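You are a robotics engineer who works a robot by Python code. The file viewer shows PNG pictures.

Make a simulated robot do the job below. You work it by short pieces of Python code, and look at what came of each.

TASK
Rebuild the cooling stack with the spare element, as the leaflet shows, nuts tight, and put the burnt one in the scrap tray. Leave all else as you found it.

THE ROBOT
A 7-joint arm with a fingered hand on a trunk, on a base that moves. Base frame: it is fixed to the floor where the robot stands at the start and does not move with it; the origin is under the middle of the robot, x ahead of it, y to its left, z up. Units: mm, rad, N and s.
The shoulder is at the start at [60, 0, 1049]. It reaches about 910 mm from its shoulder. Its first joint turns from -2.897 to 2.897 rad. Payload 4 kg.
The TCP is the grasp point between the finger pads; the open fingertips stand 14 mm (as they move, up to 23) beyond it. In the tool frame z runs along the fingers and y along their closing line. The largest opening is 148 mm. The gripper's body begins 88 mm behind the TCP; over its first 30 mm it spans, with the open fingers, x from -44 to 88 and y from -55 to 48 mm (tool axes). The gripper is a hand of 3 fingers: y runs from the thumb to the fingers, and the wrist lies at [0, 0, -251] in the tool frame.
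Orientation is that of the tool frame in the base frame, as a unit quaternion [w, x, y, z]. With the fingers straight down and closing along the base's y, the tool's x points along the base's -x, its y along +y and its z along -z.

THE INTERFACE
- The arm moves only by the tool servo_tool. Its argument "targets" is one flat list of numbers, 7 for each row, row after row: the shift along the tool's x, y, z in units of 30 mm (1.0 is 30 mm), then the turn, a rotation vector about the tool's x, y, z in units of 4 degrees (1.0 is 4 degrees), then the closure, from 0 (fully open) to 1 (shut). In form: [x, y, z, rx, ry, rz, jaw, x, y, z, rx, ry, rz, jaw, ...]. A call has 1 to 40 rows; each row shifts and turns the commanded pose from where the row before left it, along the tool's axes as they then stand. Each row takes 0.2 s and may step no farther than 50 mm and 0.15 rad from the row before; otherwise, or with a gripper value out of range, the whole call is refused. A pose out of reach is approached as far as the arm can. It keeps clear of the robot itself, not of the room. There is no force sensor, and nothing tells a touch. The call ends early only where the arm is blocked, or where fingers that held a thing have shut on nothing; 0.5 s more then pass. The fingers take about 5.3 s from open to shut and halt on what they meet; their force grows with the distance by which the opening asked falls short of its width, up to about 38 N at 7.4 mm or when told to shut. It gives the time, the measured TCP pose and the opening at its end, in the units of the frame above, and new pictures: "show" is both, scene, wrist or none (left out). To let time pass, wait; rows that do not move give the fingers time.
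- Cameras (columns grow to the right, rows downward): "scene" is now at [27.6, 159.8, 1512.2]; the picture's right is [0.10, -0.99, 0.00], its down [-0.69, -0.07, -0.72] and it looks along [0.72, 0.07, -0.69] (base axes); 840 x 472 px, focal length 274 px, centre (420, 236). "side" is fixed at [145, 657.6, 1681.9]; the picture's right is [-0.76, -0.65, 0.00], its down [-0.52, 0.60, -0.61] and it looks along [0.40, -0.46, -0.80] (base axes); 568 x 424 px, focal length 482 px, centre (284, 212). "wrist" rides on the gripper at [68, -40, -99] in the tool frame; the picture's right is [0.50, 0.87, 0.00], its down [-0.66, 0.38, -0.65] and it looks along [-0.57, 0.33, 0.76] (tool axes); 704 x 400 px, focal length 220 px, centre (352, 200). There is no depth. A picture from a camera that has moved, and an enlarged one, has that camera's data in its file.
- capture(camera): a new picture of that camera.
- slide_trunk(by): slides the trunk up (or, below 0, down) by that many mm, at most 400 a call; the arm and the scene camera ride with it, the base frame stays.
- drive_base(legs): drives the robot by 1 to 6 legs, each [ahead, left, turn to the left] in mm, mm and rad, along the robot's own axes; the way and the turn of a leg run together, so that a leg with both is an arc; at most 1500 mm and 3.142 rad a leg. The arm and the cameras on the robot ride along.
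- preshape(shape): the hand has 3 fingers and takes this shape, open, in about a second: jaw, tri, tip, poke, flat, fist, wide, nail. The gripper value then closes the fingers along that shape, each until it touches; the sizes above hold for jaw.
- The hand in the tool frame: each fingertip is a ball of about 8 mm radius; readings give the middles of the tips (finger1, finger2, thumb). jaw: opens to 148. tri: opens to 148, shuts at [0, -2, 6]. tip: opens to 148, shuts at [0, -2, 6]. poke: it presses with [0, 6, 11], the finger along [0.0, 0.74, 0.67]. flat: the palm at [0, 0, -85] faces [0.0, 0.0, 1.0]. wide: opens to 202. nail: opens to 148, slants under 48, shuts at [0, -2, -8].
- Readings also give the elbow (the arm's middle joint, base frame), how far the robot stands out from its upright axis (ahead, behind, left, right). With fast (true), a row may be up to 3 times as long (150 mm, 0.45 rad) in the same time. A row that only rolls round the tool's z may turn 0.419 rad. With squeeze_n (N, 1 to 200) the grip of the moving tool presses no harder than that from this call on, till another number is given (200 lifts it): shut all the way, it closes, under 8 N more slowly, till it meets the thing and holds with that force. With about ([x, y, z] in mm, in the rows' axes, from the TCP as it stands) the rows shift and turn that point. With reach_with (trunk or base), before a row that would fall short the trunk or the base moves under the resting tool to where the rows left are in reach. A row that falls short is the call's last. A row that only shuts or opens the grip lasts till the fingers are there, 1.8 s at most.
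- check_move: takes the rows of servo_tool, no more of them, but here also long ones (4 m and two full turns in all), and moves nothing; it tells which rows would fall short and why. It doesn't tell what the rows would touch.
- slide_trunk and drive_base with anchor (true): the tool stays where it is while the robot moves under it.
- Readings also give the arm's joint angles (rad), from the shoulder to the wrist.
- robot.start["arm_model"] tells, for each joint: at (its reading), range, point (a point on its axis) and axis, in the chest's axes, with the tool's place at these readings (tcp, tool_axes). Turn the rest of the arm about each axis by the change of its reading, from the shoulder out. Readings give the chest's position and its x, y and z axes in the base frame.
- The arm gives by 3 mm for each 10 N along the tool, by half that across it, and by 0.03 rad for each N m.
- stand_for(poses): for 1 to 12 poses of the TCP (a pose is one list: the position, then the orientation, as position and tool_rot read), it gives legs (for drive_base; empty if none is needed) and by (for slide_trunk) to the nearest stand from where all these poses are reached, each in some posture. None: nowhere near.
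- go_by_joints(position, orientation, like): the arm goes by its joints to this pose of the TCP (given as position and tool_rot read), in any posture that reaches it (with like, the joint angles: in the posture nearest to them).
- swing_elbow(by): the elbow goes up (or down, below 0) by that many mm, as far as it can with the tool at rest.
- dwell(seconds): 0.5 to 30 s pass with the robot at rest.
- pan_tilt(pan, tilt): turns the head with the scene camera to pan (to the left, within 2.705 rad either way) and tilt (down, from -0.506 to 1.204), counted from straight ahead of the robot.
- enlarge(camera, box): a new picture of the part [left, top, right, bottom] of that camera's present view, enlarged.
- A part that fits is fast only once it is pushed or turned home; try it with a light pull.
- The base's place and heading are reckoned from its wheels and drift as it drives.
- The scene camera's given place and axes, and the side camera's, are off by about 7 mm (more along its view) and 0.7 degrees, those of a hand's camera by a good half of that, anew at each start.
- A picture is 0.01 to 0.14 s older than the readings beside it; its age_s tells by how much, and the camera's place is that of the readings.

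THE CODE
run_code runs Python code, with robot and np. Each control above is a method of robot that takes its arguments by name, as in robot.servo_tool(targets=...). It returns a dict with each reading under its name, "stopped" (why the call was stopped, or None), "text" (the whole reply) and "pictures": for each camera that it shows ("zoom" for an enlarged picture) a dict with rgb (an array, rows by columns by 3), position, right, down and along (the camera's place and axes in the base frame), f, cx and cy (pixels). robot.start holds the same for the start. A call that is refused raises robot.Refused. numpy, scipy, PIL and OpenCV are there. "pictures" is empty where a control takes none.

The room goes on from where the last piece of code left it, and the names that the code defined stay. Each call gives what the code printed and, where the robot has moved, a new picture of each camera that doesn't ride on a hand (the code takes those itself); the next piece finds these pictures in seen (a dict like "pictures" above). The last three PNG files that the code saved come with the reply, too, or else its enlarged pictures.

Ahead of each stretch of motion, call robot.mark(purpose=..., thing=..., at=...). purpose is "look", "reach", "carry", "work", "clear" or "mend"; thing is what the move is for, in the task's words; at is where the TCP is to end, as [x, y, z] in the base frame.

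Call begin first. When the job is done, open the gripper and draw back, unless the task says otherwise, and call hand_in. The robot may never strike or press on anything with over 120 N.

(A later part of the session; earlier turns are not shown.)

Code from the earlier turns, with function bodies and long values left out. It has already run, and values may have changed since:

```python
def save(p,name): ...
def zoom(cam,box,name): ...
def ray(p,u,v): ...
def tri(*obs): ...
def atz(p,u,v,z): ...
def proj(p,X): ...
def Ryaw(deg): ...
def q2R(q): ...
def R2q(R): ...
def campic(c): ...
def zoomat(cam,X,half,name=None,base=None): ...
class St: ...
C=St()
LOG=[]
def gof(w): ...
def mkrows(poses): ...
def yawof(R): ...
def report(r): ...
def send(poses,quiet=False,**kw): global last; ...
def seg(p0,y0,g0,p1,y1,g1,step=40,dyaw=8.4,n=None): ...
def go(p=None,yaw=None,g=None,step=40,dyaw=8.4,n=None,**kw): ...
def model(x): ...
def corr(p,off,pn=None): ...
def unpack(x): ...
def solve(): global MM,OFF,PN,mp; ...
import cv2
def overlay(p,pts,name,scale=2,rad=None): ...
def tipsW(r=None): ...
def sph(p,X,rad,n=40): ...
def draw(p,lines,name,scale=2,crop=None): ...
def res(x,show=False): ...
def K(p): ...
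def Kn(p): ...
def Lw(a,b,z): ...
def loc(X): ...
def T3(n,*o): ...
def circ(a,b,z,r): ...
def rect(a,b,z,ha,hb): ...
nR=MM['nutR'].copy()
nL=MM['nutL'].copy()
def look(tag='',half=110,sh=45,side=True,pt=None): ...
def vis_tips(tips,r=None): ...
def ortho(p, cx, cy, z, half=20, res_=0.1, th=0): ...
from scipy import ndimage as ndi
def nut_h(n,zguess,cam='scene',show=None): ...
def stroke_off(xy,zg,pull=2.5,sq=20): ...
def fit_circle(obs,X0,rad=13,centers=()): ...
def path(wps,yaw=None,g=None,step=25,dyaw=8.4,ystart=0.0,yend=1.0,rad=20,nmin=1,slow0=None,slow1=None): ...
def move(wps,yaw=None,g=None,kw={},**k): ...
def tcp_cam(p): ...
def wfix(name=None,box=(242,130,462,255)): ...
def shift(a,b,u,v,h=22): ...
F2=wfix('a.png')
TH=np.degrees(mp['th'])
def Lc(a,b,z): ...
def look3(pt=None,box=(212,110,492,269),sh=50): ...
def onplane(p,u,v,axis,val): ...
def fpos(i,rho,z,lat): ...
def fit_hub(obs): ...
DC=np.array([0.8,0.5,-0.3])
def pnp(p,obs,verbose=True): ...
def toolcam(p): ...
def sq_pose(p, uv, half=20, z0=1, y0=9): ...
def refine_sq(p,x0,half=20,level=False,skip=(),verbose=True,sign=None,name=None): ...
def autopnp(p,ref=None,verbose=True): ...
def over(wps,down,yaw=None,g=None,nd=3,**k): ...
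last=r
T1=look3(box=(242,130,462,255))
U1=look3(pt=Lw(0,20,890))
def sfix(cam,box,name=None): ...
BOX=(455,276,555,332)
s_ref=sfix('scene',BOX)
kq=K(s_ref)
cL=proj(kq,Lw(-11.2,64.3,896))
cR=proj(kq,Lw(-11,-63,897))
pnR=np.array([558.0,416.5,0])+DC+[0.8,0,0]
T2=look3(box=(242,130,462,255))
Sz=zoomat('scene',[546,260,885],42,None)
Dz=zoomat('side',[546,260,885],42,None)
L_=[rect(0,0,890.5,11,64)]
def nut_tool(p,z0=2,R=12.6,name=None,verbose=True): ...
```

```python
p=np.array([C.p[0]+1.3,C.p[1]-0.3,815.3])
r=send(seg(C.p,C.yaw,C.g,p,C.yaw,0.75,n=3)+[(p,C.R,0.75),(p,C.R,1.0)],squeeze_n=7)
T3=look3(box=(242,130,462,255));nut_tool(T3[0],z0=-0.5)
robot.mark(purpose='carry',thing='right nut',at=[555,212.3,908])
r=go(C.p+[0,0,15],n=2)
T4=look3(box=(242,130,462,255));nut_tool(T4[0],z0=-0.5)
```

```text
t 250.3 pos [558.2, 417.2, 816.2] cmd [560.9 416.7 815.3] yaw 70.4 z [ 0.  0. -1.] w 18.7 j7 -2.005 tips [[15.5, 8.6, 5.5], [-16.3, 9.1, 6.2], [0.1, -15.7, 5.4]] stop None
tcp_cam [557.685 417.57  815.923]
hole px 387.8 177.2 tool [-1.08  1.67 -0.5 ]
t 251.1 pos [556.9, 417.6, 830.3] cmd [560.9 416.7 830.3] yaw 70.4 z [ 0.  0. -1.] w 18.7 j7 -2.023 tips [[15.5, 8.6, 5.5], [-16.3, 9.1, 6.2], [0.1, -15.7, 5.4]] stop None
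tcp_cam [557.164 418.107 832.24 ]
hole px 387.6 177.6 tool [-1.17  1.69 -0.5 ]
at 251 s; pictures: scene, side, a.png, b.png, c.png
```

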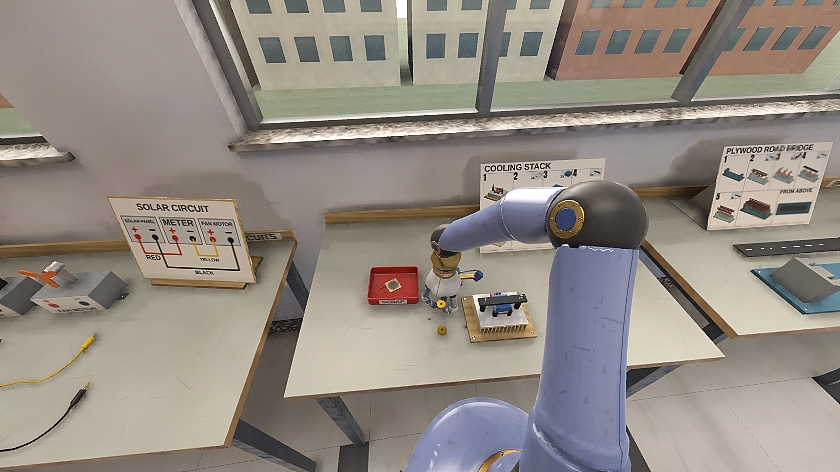

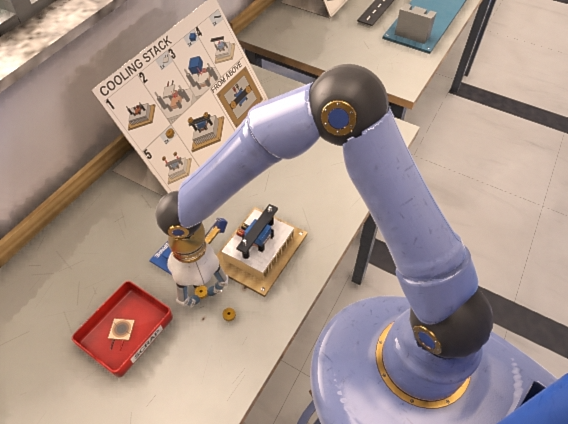

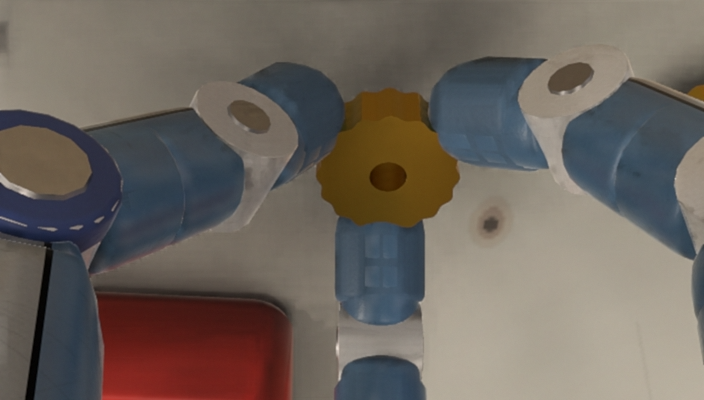

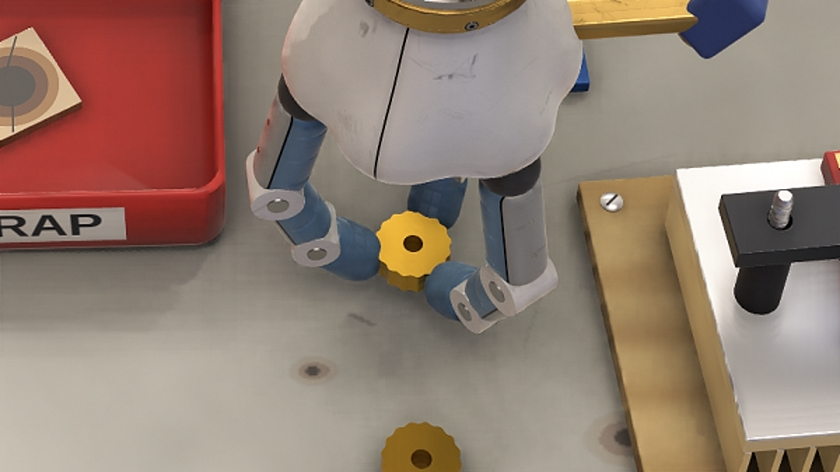

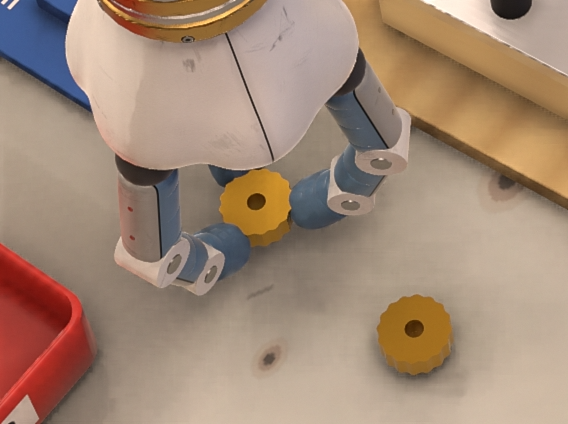

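```python
errs=np.array([np.array(l[3]['position'])-l[0] for l in LOG[-14:]]);print(np.round(errs,1).tolist())
xy=np.array([nR[0]+2.6,nR[1]-0.8])
r=over([[C.p[0],C.p[1],950],[*xy,950],[*xy,932]],[*xy,920],yaw=72,nd=2,step=32,rad=14)
V1=look3(box=(222,100,482,248),sh=40)
def hole_px(p,X):
    q=K(p);im=ortho(q,*X);f=im.astype(float);yy,xx=np.mgrid[:400,:400];rr=np.hypot(yy-200,xx-200)
    yel=(f[...,0]>1.6*f[...,2]+20);ref=np.median(f[yel&(rr<90)],0);face=yel&(f[...,0]>0.76*ref[0])
    holes=ndi.binary_fill_holes(ndi.binary_closing(ndi.binary_fill_holes(face)&~face,iterations=4));lab,k=ndi.label(holes)
    if k==0: return None
    sz=ndi.sum(holes,lab,range(1,k+1));cy,cx=ndi.center_of_mass(lab==np.argmax(sz)+1)
    if not 5.8<np.sqrt(sz.max()/np.pi)*.2<7.6: return None
    return (q,*proj(q,np.array(X)+[-(cy+.5-200)*.1,-(cx+.5-200)*.1,0]))
def nut_where(V,n,z):
    o=[hole_px(p,[n[0],n[1],z]) for p in V[1:]];o=[x for x in o if x]
    if len(o)==2: X,e=tri(*o);print('tri',np.round(X-[n[0],n[1],0],2),e)
    for zz in (z-1,z,z+1): print(zz,[np.round(atz(*x,zz)[:2]-n[:2],2) for x in o])
nut_where(V1,nR,921);nut_tool(V1[0],z0=-0.5)
```

```text
[[-1.6, -0.9, -0.1], [-0.6, -0.5, 2.2], [-0.6, 1.1, -0.2], [-1.2, 0.3, 0.0], [-1.0, 1.7, -0.6], [-2.3, 0.2, 0.4], [-1.8, 0.8, 3.2], [-0.3, 0.2, 2.4], [-3.3, -0.5, 0.7], [-1.8, 2.1, 0.7], [-2.4, 1.0, 0.7], [-2.4, 1.7, 1.5], [-2.7, 0.5, 0.9], [-4.0, 0.9, 0.0]]
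t 254.4 pos [556.9, 211.2, 919.9] cmd [557.6 211.4 920. ] yaw 72.2 z [ 0.002  0.001 -1.   ] w 19.1 j7 -2.691 tips [[15.8, 10.5, 5.9], [-16.3, 9.1, 6.2], [0.1, -15.7, 5.4]] stop None
tcp_cam [556.377 213.407 920.392]
tri [ -0.07   1.61 922.09] [0.1, 0.1]
920 [array([1.4 , 0.88]), array([1.13, 0.33])]
921 [array([0.66, 1.26]), array([0.59, 0.91])]
922 [array([-0.08,  1.64]), array([0.05, 1.49])]
hole px 381.4 229.7 tool [-0.93  1.36 -0.5 ]
at 254 s; pictures: scene, side, a.png, b.png, c.png
```

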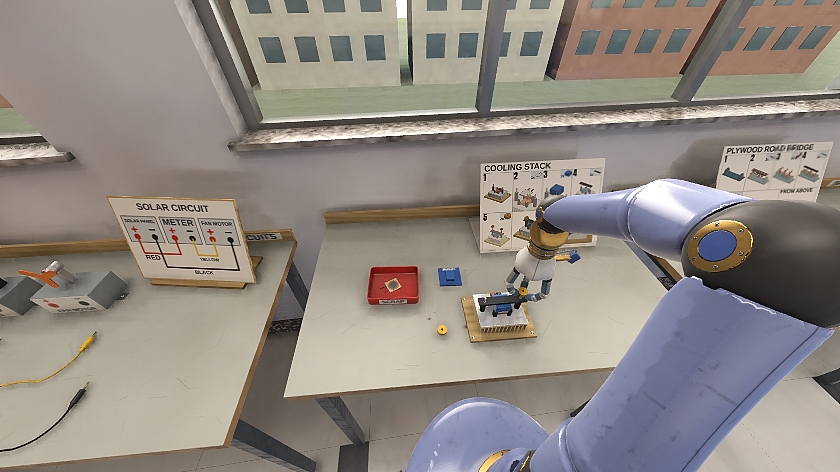

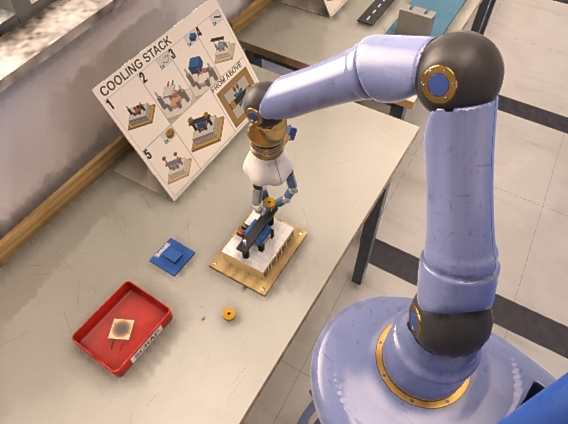

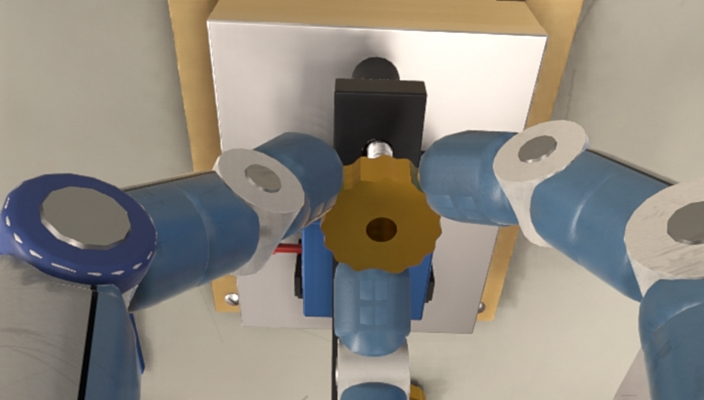

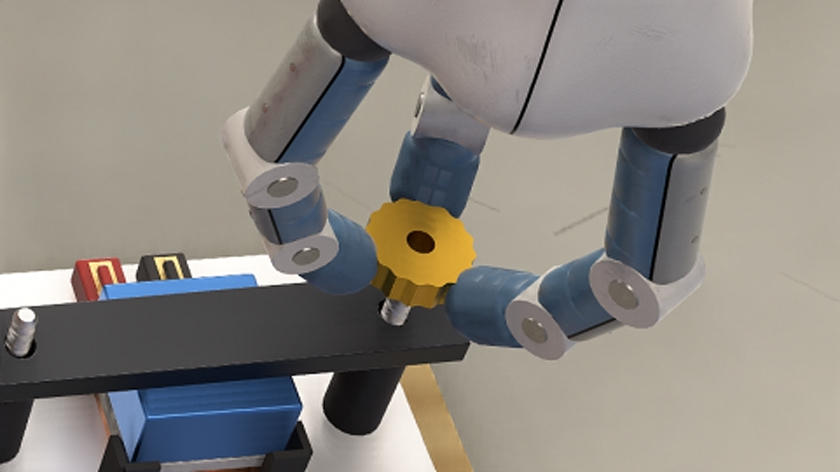

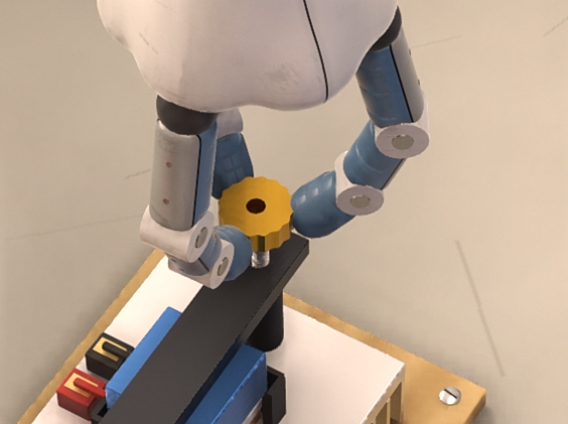

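```python
xy=xy+[-0.4,-1.1]
r=send(seg(C.p,C.yaw,1,[*xy,917.5],72,1,n=2)+seg([*xy,917.5],72,1,[*xy,908],72,1,n=4))
V2=look3(box=(222,100,482,248),sh=40)
nut_where(V2,nR,910);nut_tool(V2[0],z0=-0.5)
```

```text
t 255.9 pos [555.8, 211.0, 907.8] cmd [557.2 210.3 908. ] yaw 72.2 z [ 0.002  0.001 -1.   ] w 20.0 j7 -2.677 tips [[16.4, 8.9, 5.9], [-16.3, 9.1, 6.2], [0.1, -15.7, 5.4]] stop None
tcp_cam [556.944 211.402 908.493]
tri [ -0.39   0.61 909.26] [0.1, 0.1]
909 [array([-0.26,  0.57]), array([-0.19,  0.41])]
910 [array([-0.98,  0.94]), array([-0.72,  0.98])]
911 [array([-1.7 ,  1.31]), array([-1.25,  1.55])]
hole px 381.5 231.1 tool [-1.24  1.59 -0.5 ]
at 256 s; pictures: scene, side, a.png, b.png, c.png
```

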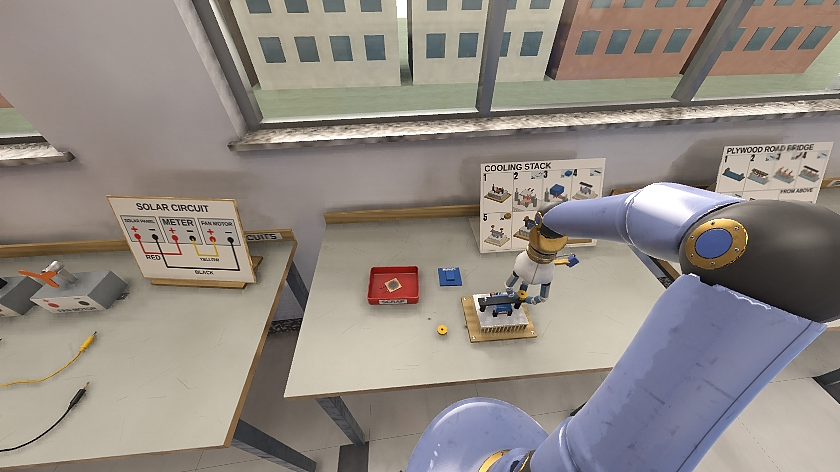

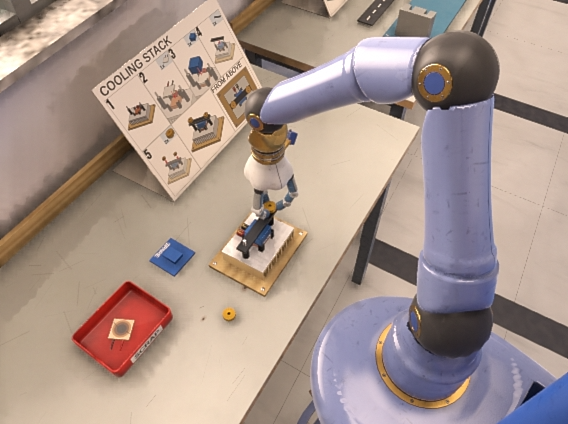

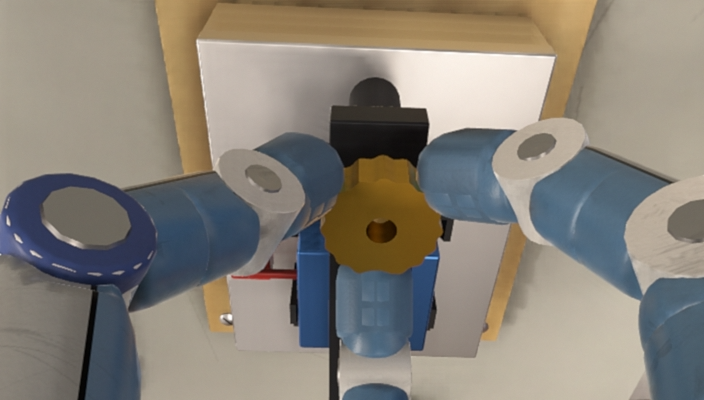

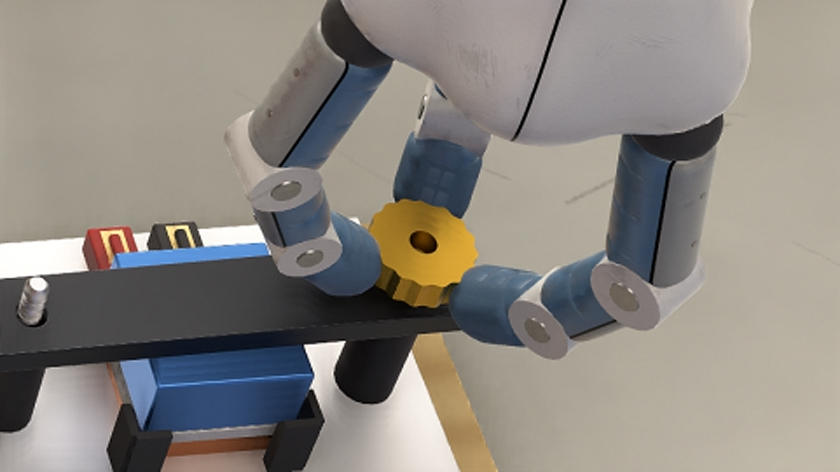

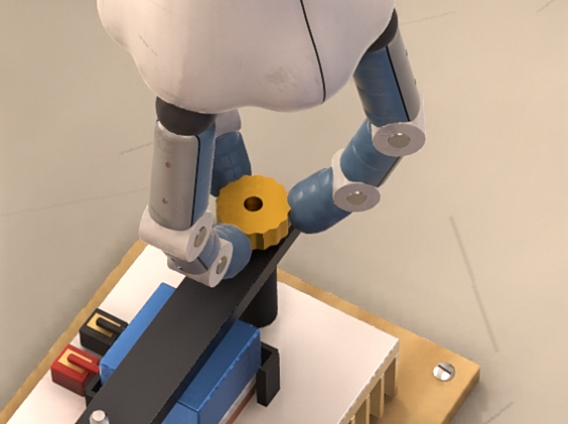

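```python
robot.mark(purpose='work',thing='right nut',at=[555,212.3,905])
xyR2=np.array([556.4,211.0]); p=np.r_[xyR2,905.8]
ps=seg(C.p,72,1,p,48,1,n=3)+seg(p,48,1,p,-276,1,dyaw=22)
r=send(ps,squeeze_n=10);C.yaw=-276
V3=look3(box=(222,100,482,248),sh=40)
print(nut_h(nR,908),nut_h(nR,908,'side'));nut_tool(V3[0],z0=-0.5)
```

```text
t 259.9 pos [556.0, 210.9, 905.3] cmd [556.4 211.  905.8] yaw 84.2 z [ 0.     0.006 -1.   ] w 20.1 j7 2.833 tips [[14.6, 9.7, 4.6], [-15.8, 7.9, 5.9], [0.1, -15.7, 5.4]] stop None
tcp_cam [554.857 210.352 905.734]
(np.float64(907.43), 0.29, 6.7) (np.float64(907.48), 0.07, 6.6)
hole px 394.7 177.6 tool [11.5  -3.25 -0.5 ]
at 260 s; pictures: scene, side, a.png, b.png, c.png
```

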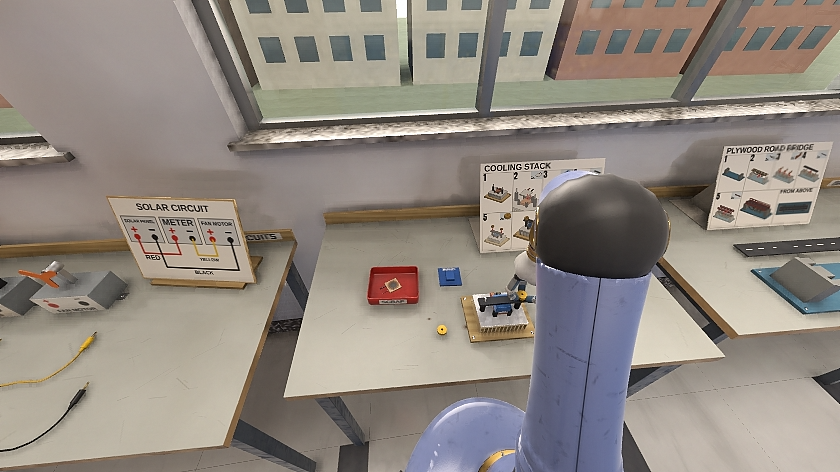

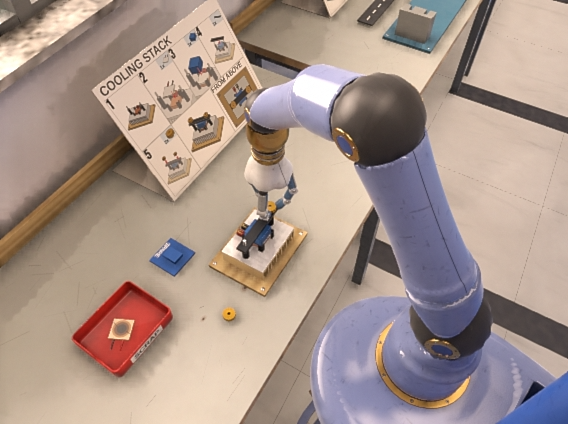

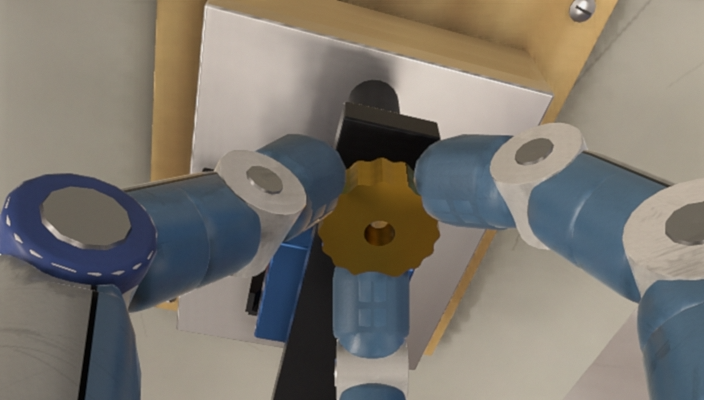

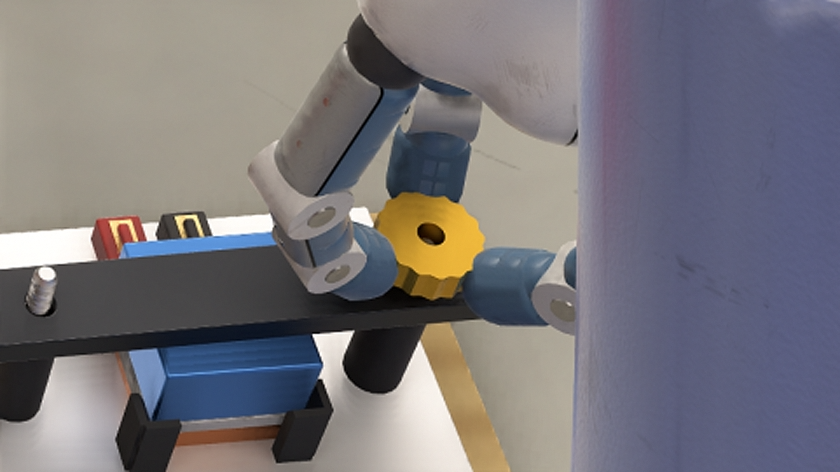

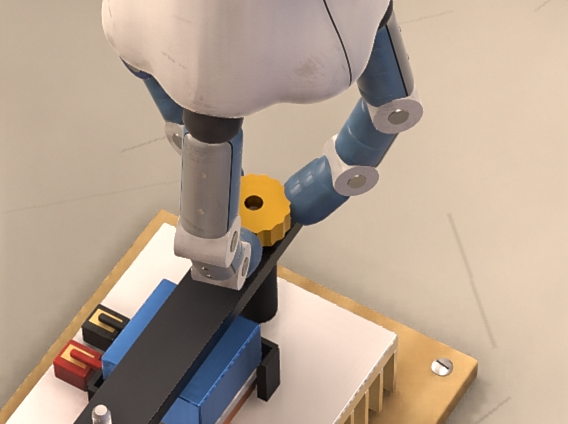

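```python
def stroke_on(xy,zg,ya,yb,sq=12,push=0.8):
    p=np.r_[xy,zg];p2=p-[0,0,push]
    ps=[(C.p,C.R,0.77),(p,Ryaw(C.yaw+8),0.77)]+seg(p,C.yaw+8,.77,p,yb,.77,dyaw=23.9)+[(p,Ryaw(yb),1.0),(p2,Ryaw(yb-8),1.0)]+seg(p2,yb-8,1,p2,ya,1,dyaw=23.9)
    r=send(ps,squeeze_n=sq);C.yaw=ya;return r
h=907.43; xyR2=np.array([556.3,211.5])
for i in range(3):
    r=stroke_on(xyR2,h+0.6,-276,74)
    m=nut_h(nR,h-1);m2=nut_h(nR,h-1,'side');print(m,m2,tcp_cam(wfix())[0])
    if r['stopped'] or m is None: break
    d=h-m[0];h=m[0]
    if not 0.6<d<1.4: break
V4=look3(box=(222,100,482,248),sh=40)
```

```text
t 269.9 pos [555.2, 211.9, 906.0] cmd [556.3 211.5 907.2] yaw 84.5 z [-0.003  0.006 -1.   ] w 21.4 j7 2.81 tips [[16.5, 9.1, 4.9], [-16.1, 9.8, 5.9], [0.2, -16.7, 4.4]] stop None
(np.float64(906.51), 0.24, 6.7) (np.float64(906.59), 0.1, 6.6) [555.171 211.361 906.762]
t 278.9 pos [554.7, 212.2, 905.6] cmd [556.3 211.5 906.3] yaw 84.4 z [ 0.004 -0.002 -1.   ] w 20.2 j7 2.829 tips [[15.0, 8.5, 5.8], [-16.1, 9.8, 5.9], [1.0, -16.5, 5.7]] stop None
(np.float64(905.37), 0.3, 6.8) (np.float64(905.72), 0.13, 6.6) [553.523 210.538 906.484]
t 288.2 pos [554.5, 212.0, 905.4] cmd [556.3 211.5 905.2] yaw 84.1 z [ 0.003  0.006 -1.   ] w 21.6 j7 2.815 tips [[14.6, 8.4, 6.6], [-15.9, 8.8, 5.3], [0.1, -17.4, 4.8]] stop None
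(np.float64(904.52), 0.45, 6.8) (np.float64(904.61), 0.16, 6.6) [553.768 211.646 906.142]
tcp_cam [553.768 211.646 906.142]
at 288 s; pictures: scene, side, a.png, b.png, c.png
```

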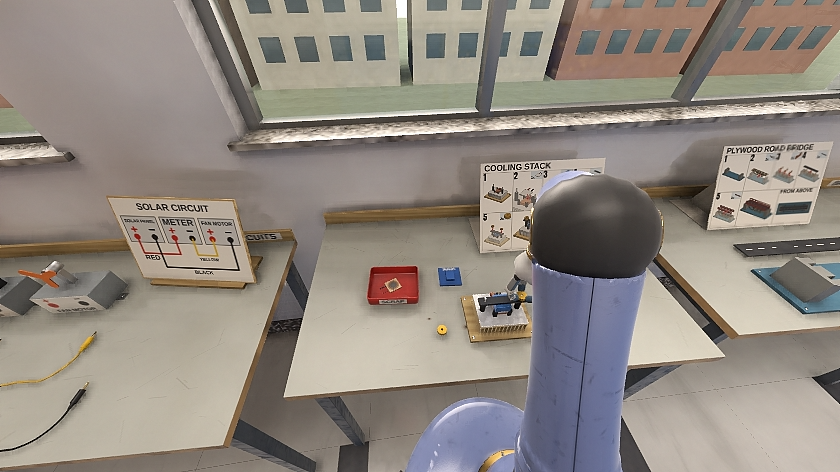

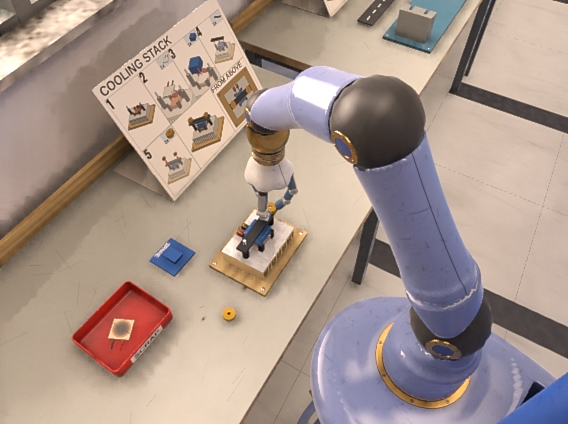

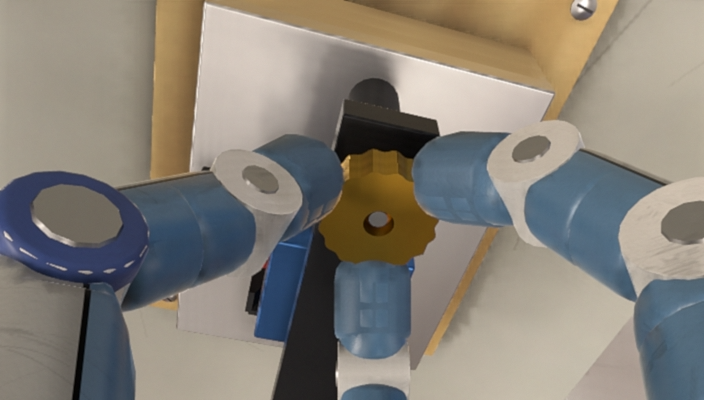

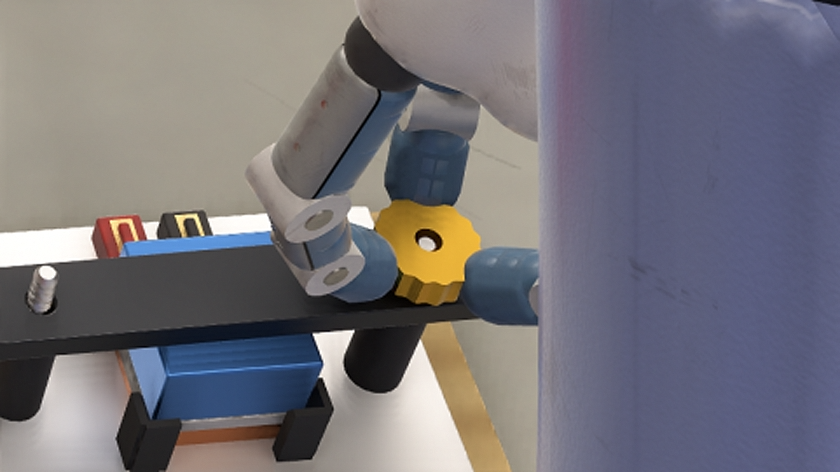

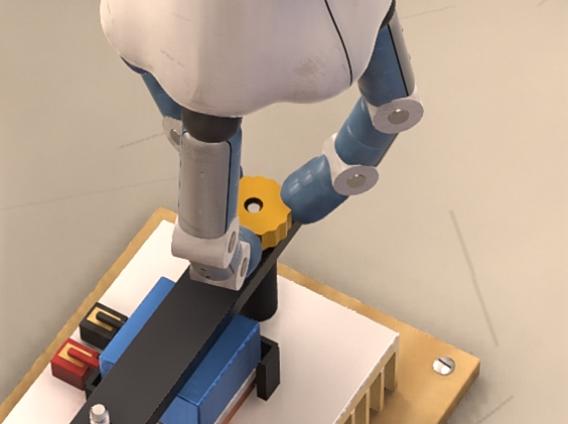

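```python
o=[hole_px(zoomat(c,[488,412,816.5],47),[488,412,816.5]) for c in('scene','side')];pp=[atz(*x,816.5) for x in o];print(pp)
pnL=np.mean(pp,0)[:2]+[-0.4,-1.0]+[2.8,-0.8]
robot.mark(purpose='clear',thing='right nut',at=[555,212,940])
r=send([(C.p,C.R,0.72)],quiet=True)
robot.mark(purpose='reach',thing='left nut',at=[float(pnL[0]),float(pnL[1]),815.5])
r=over([[C.p[0],C.p[1],945],[*pnL,940],[*pnL,850]],[*pnL,832],yaw=-100,nd=2,step=30,slow0=14,rad=14,ystart=0.04)
T5=look3(box=(242,130,462,255));X=nut_tool(T5[0],z0=tcp_cam(T5[0])[0][2]-816.5);dxy=(C.R@X)[:2];print(dxy)
```

```text
[array([486.713, 412.528, 816.5  ]), array([487.156, 413.385, 816.5  ])]
t 295.4 pos [486.3, 411.4, 832.1] cmd [489.3 411.2 832. ] yaw -99.7 z [ 0.003 -0.    -1.   ] w 42.3 j7 0.581 tips [[24.3, 13.9, 6.0], [-24.7, 14.4, 5.9], [0.2, -29.3, 6.8]] stop None
tcp_cam [486.397 410.28  833.062]
hole px 383.5 112.4 tool [ 1.43 -0.21 16.56]
[0.041 1.444]
at 295 s; pictures: scene, side, a.png, b.png, c.png
```

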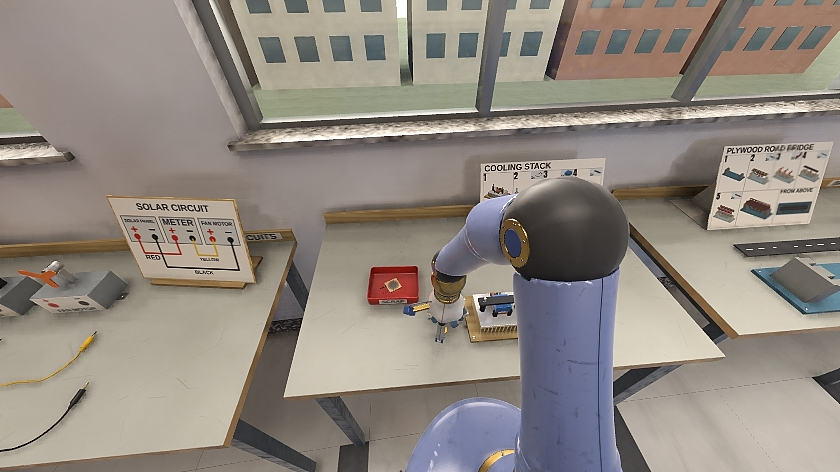

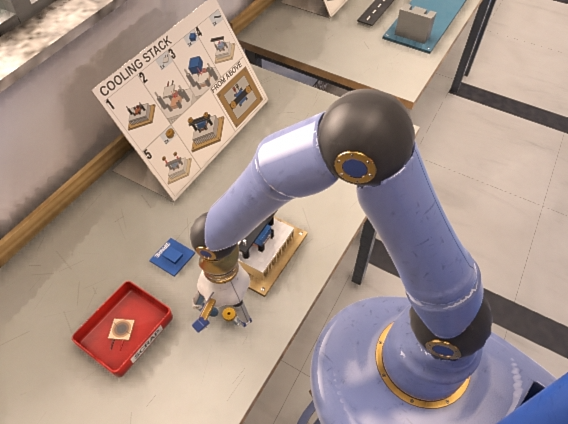

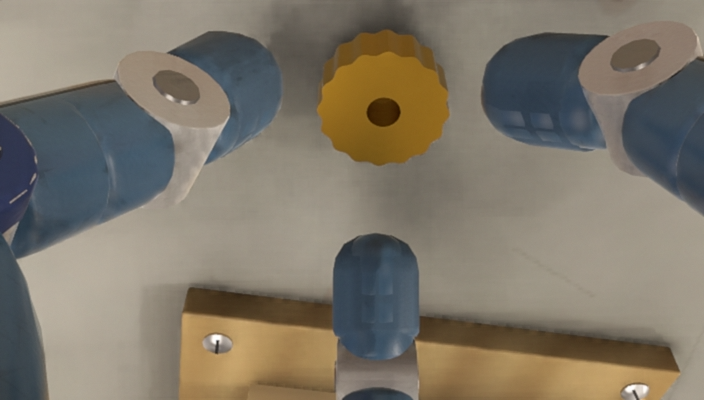

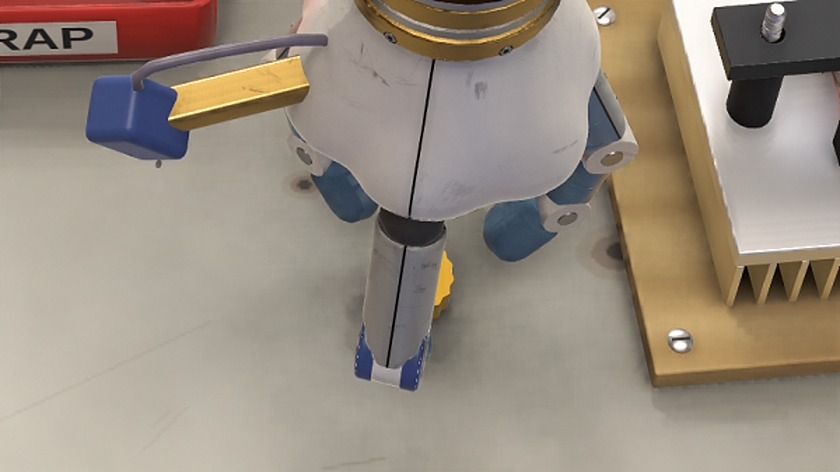

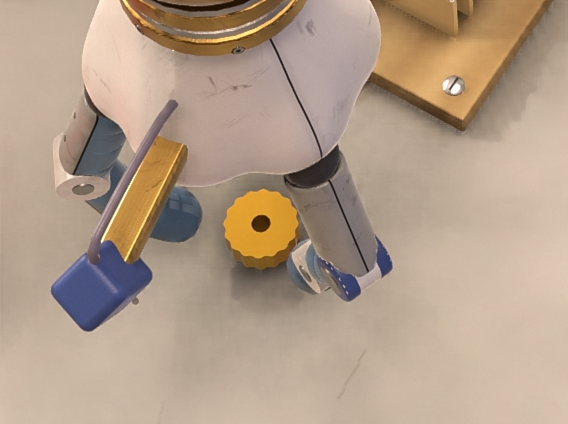

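```python
p=np.array([C.p[0],C.p[1]+1.6,815.2])
r=send(seg(C.p,C.yaw,C.g,p,C.yaw,0.75,n=3)+[(p,C.R,0.75),(p,C.R,1.0)],squeeze_n=7)
w0=wfix();X0=nut_tool(w0,z0=-0.5)
robot.mark(purpose='carry',thing='left nut',at=[538.2,307.1,908])
r=go(C.p+[0,0,15],yaw=C.yaw+8,n=2)
w1=wfix();X1=nut_tool(w1,z0=-0.5)
if np.linalg.norm(X1-X0)<1.2 and not r['stopped']:
    off=(Ryaw(88)@(X1*[1,1,0]-[-0.5,0.5,0]))[:2]
    xy=nL[:2]+[1.6,-0.6]-off
    r=over([[C.p[0],C.p[1],950],[*xy,950],[*xy,932]],[*xy,920],yaw=88,nd=2,step=32,rad=14)
V5=look3(box=(222,100,482,248),sh=40)
nut_where(V5,nL,921);nut_tool(V5[0],z0=-0.5)
```

```text
t 297.7 pos [487.2, 412.6, 816.3] cmd [489.3 412.8 815.2] yaw -99.8 z [ 0.003 -0.    -1.   ] w 19.7 j7 0.592 tips [[14.0, 8.8, 5.4], [-15.4, 8.6, 5.9], [0.0, -18.6, 6.0]] stop None
hole px 384.5 175.0 tool [-0.96  0.89 -0.5 ]
t 298.5 pos [487.7, 412.1, 831.4] cmd [489.3 412.8 830.2] yaw -91.6 z [ 0.001 -0.001 -1.   ] w 19.8 j7 0.471 tips [[14.0, 8.8, 5.4], [-15.4, 8.6, 5.9], [0.0, -18.6, 6.0]] stop None
hole px 432.2 180.0 tool [ 2.46  9.01 -0.5 ]
tcp_cam [486.769 412.212 832.592]
numpy/_core/fromnumeric.py:3860: RuntimeWarning: Mean of empty slice.
  return _methods._mean(a, axis=axis, dtype=dtype,
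numpy/_core/_methods.py:136: RuntimeWarning: invalid value encountered in divide
  ret = um.true_divide(
920 []
921 []
922 []
hole px 422.9 234.4 tool [ 2.51  9.8  -0.5 ]
at 298 s; pictures: scene, side, a.png, b.png, c.png
```

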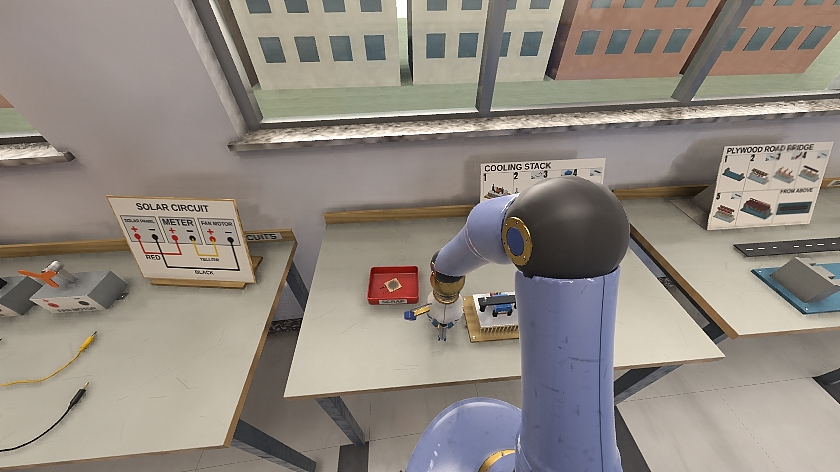

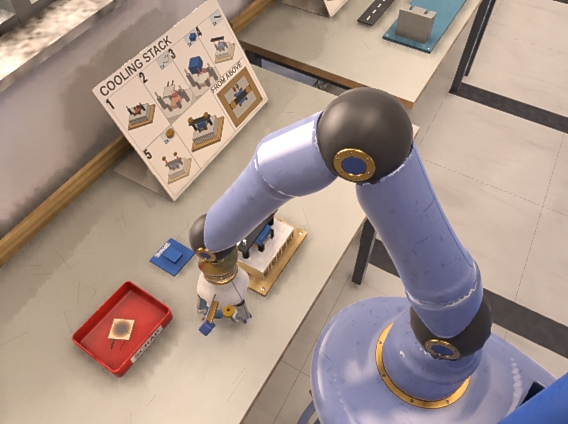

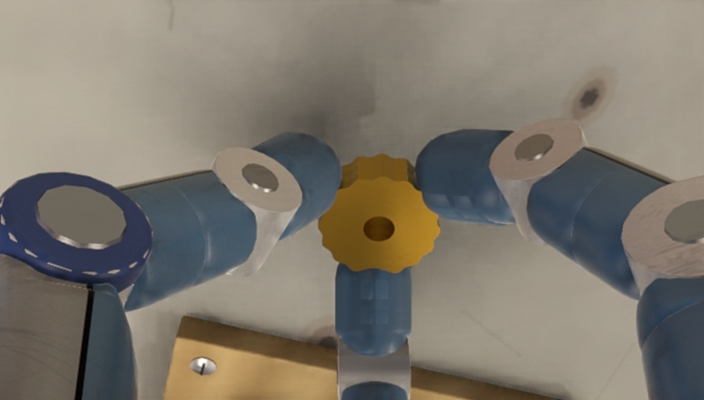

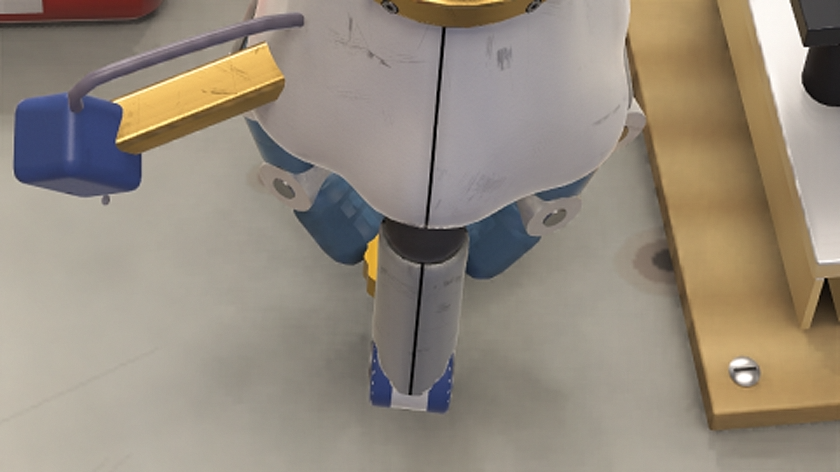

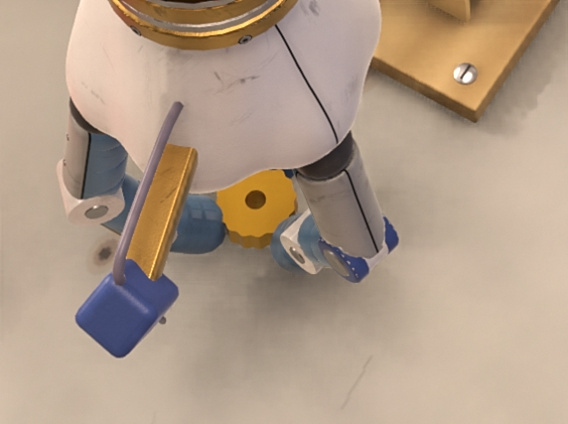

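```python
xy=nL[:2]+[2.2,-1.3]
r=over([[C.p[0],C.p[1],950],[*xy,950],[*xy,932]],[*xy,920],yaw=88,nd=2,step=32,rad=14)
V5=look3(box=(222,100,482,248),sh=40)
nut_where(V5,nL,921)
```

```text
t 303.6 pos [538.5, 305.9, 921.3] cmd [540.4 305.8 920. ] yaw 88.1 z [-0.001  0.001 -1.   ] w 20.3 j7 -2.857 tips [[14.0, 8.8, 5.4], [-15.4, 8.6, 5.9], [-0.4, -16.1, 5.3]] stop None
tcp_cam [539.014 305.306 920.182]
tri [ -0.19  -1.52 919.42] [0.2, 0.2]
920 [array([-0.78, -1.28]), array([-0.32, -1.39])]
921 [array([-1.49, -1.05]), array([-0.84, -0.93])]
922 [array([-2.19, -0.83]), array([-1.35, -0.47])]
at 304 s; pictures: scene, side, a.png, b.png, c.png
```

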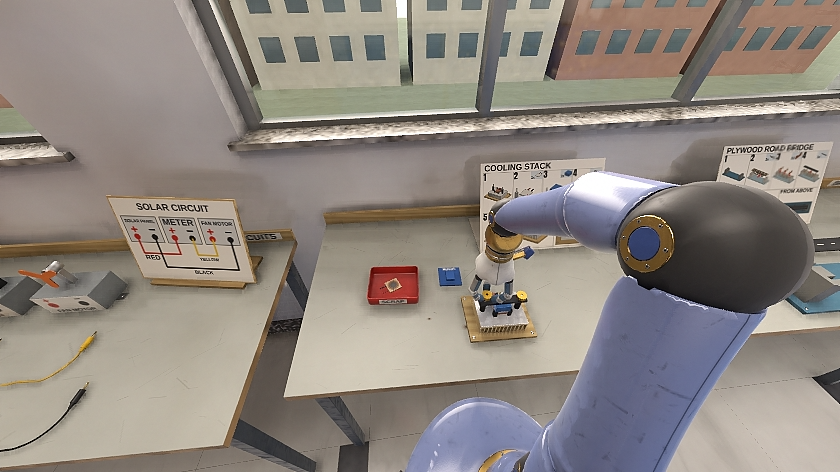

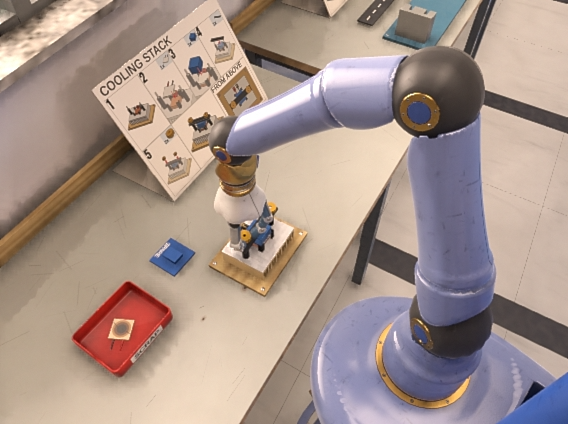

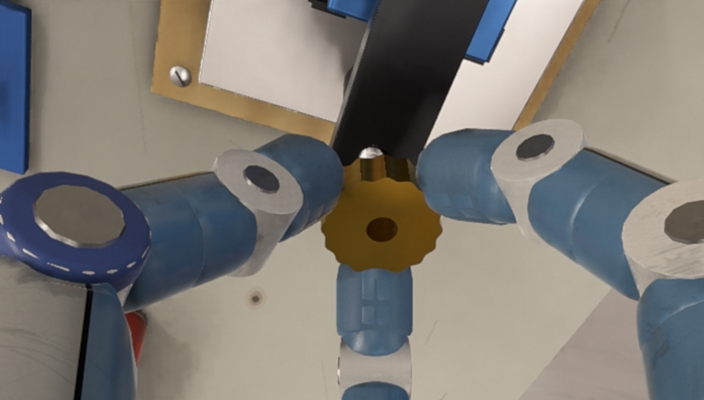

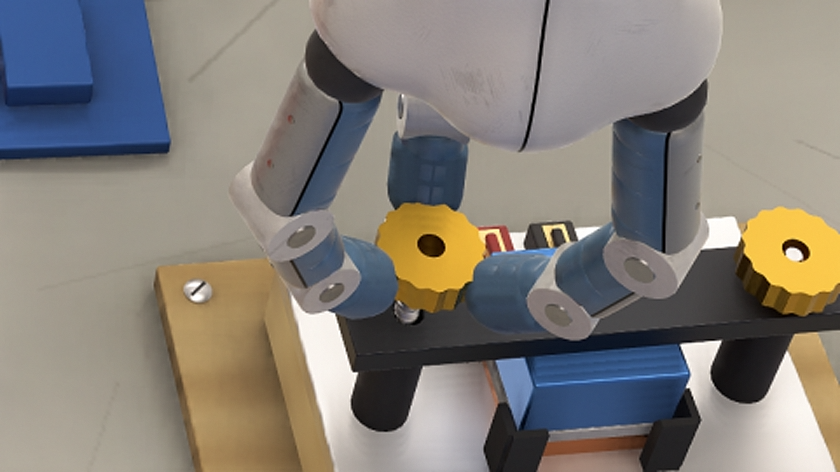

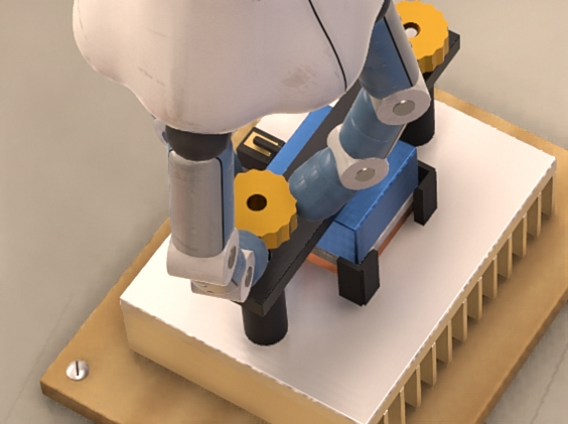

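```python
xy=xy+[1.0,1.1]
r=send(seg(C.p,C.yaw,1,[*xy,918],88,1,n=2)+seg([*xy,918],88,1,[*xy,908],88,1,n=4))
V6=look3(box=(222,100,482,248),sh=40)
nut_where(V6,nL,909)
```

```text
t 305.1 pos [540.3, 306.9, 907.2] cmd [541.4 306.9 908. ] yaw 88.1 z [-0.001 -0.001 -1.   ] w 19.7 j7 -2.836 tips [[14.0, 8.8, 5.4], [-15.4, 8.6, 5.9], [0.6, -17.7, 6.5]] stop None
tcp_cam [537.996 305.502 908.245]
tri [  0.54  -0.22 907.81] [0.1, 0.1]
908 [array([ 0.31, -0.12]), array([ 0.53, -0.2 ])]
909 [array([-0.38,  0.09]), array([0.02, 0.25])]
910 [array([-1.07,  0.31]), array([-0.49,  0.7 ])]
at 305 s; pictures: scene, side, a.png, b.png, c.png
```

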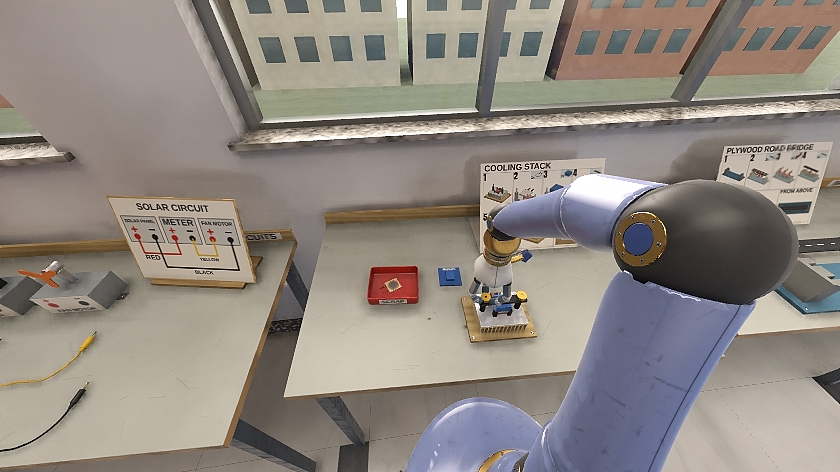

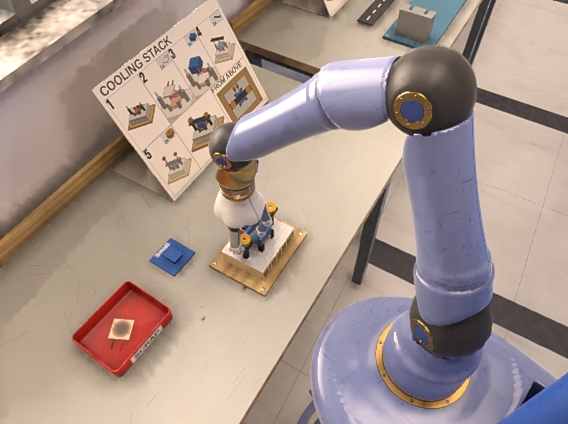

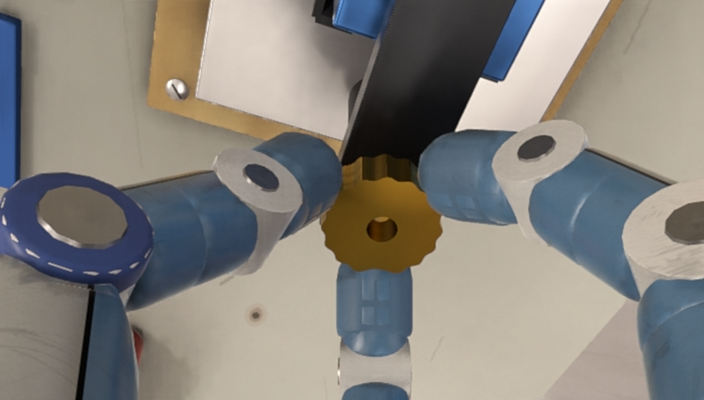

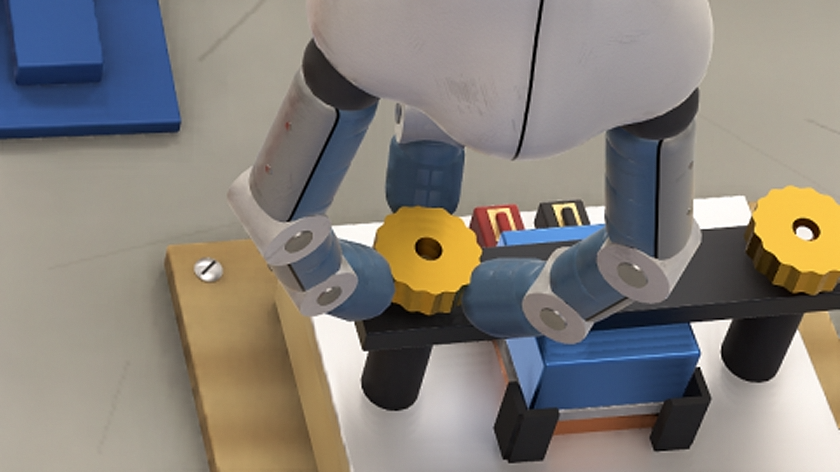

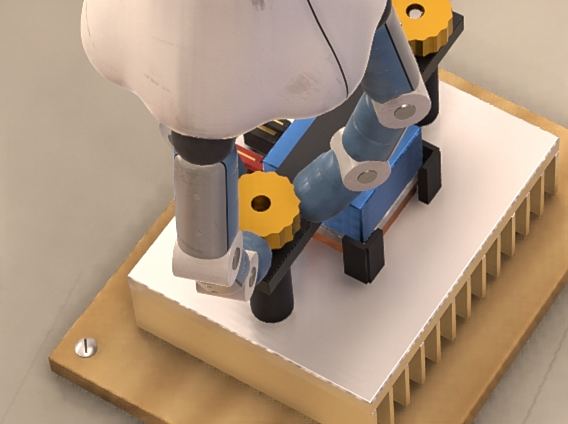

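```python
robot.mark(purpose='work',thing='left nut',at=[538.2,307.1,905])
xyL2=np.array([540.4,307.2]); p=np.r_[xyL2,905.8]
r=send(seg(C.p,88,1,p,64,1,n=3)+seg(p,64,1,p,-260,1,dyaw=22),squeeze_n=10);C.yaw=-260
m=nut_h(nL,908);print(m,nut_h(nL,908,'side'));h=m[0]
if 906.9<h<907.9 and not r['stopped']:
  for i in range(3):
    r=stroke_on(xyL2,h+0.6,-260,88)
    m=nut_h(nL,h-1);m2=nut_h(nL,h-1,'side');print(m,m2,tcp_cam(wfix())[0])
    if r['stopped'] or m is None: break
    d=h-m[0];h=m[0]
    if not 0.6<d<1.4: break
V7=look3(box=(222,100,482,248),sh=40)
```

```text
t 309.2 pos [538.6, 306.6, 906.7] cmd [540.4 307.2 905.8] yaw 99.9 z [ 0.004  0.002 -1.   ] w 20.4 j7 2.775 tips [[14.4, 9.1, 6.2], [-15.4, 8.6, 5.9], [-0.2, -17.1, 6.2]] stop None
(np.float64(907.35), -0.26, 6.7) None
t 318.5 pos [537.9, 306.6, 906.3] cmd [540.4 307.2 907.2] yaw 100.0 z [-0.     0.006 -1.   ] w 19.9 j7 2.766 tips [[15.9, 9.2, 6.1], [-14.9, 9.3, 5.5], [-0.3, -16.8, 5.1]] stop None
(np.float64(906.55), -0.14, 6.7) None [537.182 306.382 906.493]
t 328.5 pos [537.8, 306.7, 907.0] cmd [540.4 307.2 906.4] yaw 100.1 z [ 0.002 -0.001 -1.   ] w 22.6 j7 2.768 tips [[16.0, 8.8, 5.3], [-16.1, 8.8, 6.1], [-0.3, -16.8, 5.1]] stop None
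(np.float64(905.5), 0.01, 6.8) None [538.481 307.143 906.393]
t 337.8 pos [536.9, 305.9, 906.3] cmd [540.4 307.2 905.3] yaw 100.1 z [ 0. -0. -1.] w 20.8 j7 2.758 tips [[14.2, 8.7, 6.4], [-14.2, 7.2, 6.2], [-0.7, -18.6, 5.5]] stop None
(np.float64(904.54), -0.13, 6.8) None [537.687 306.431 906.498]
tcp_cam [537.687 306.431 906.498]
at 338 s; pictures: scene, side, a.png, b.png, c.png
```

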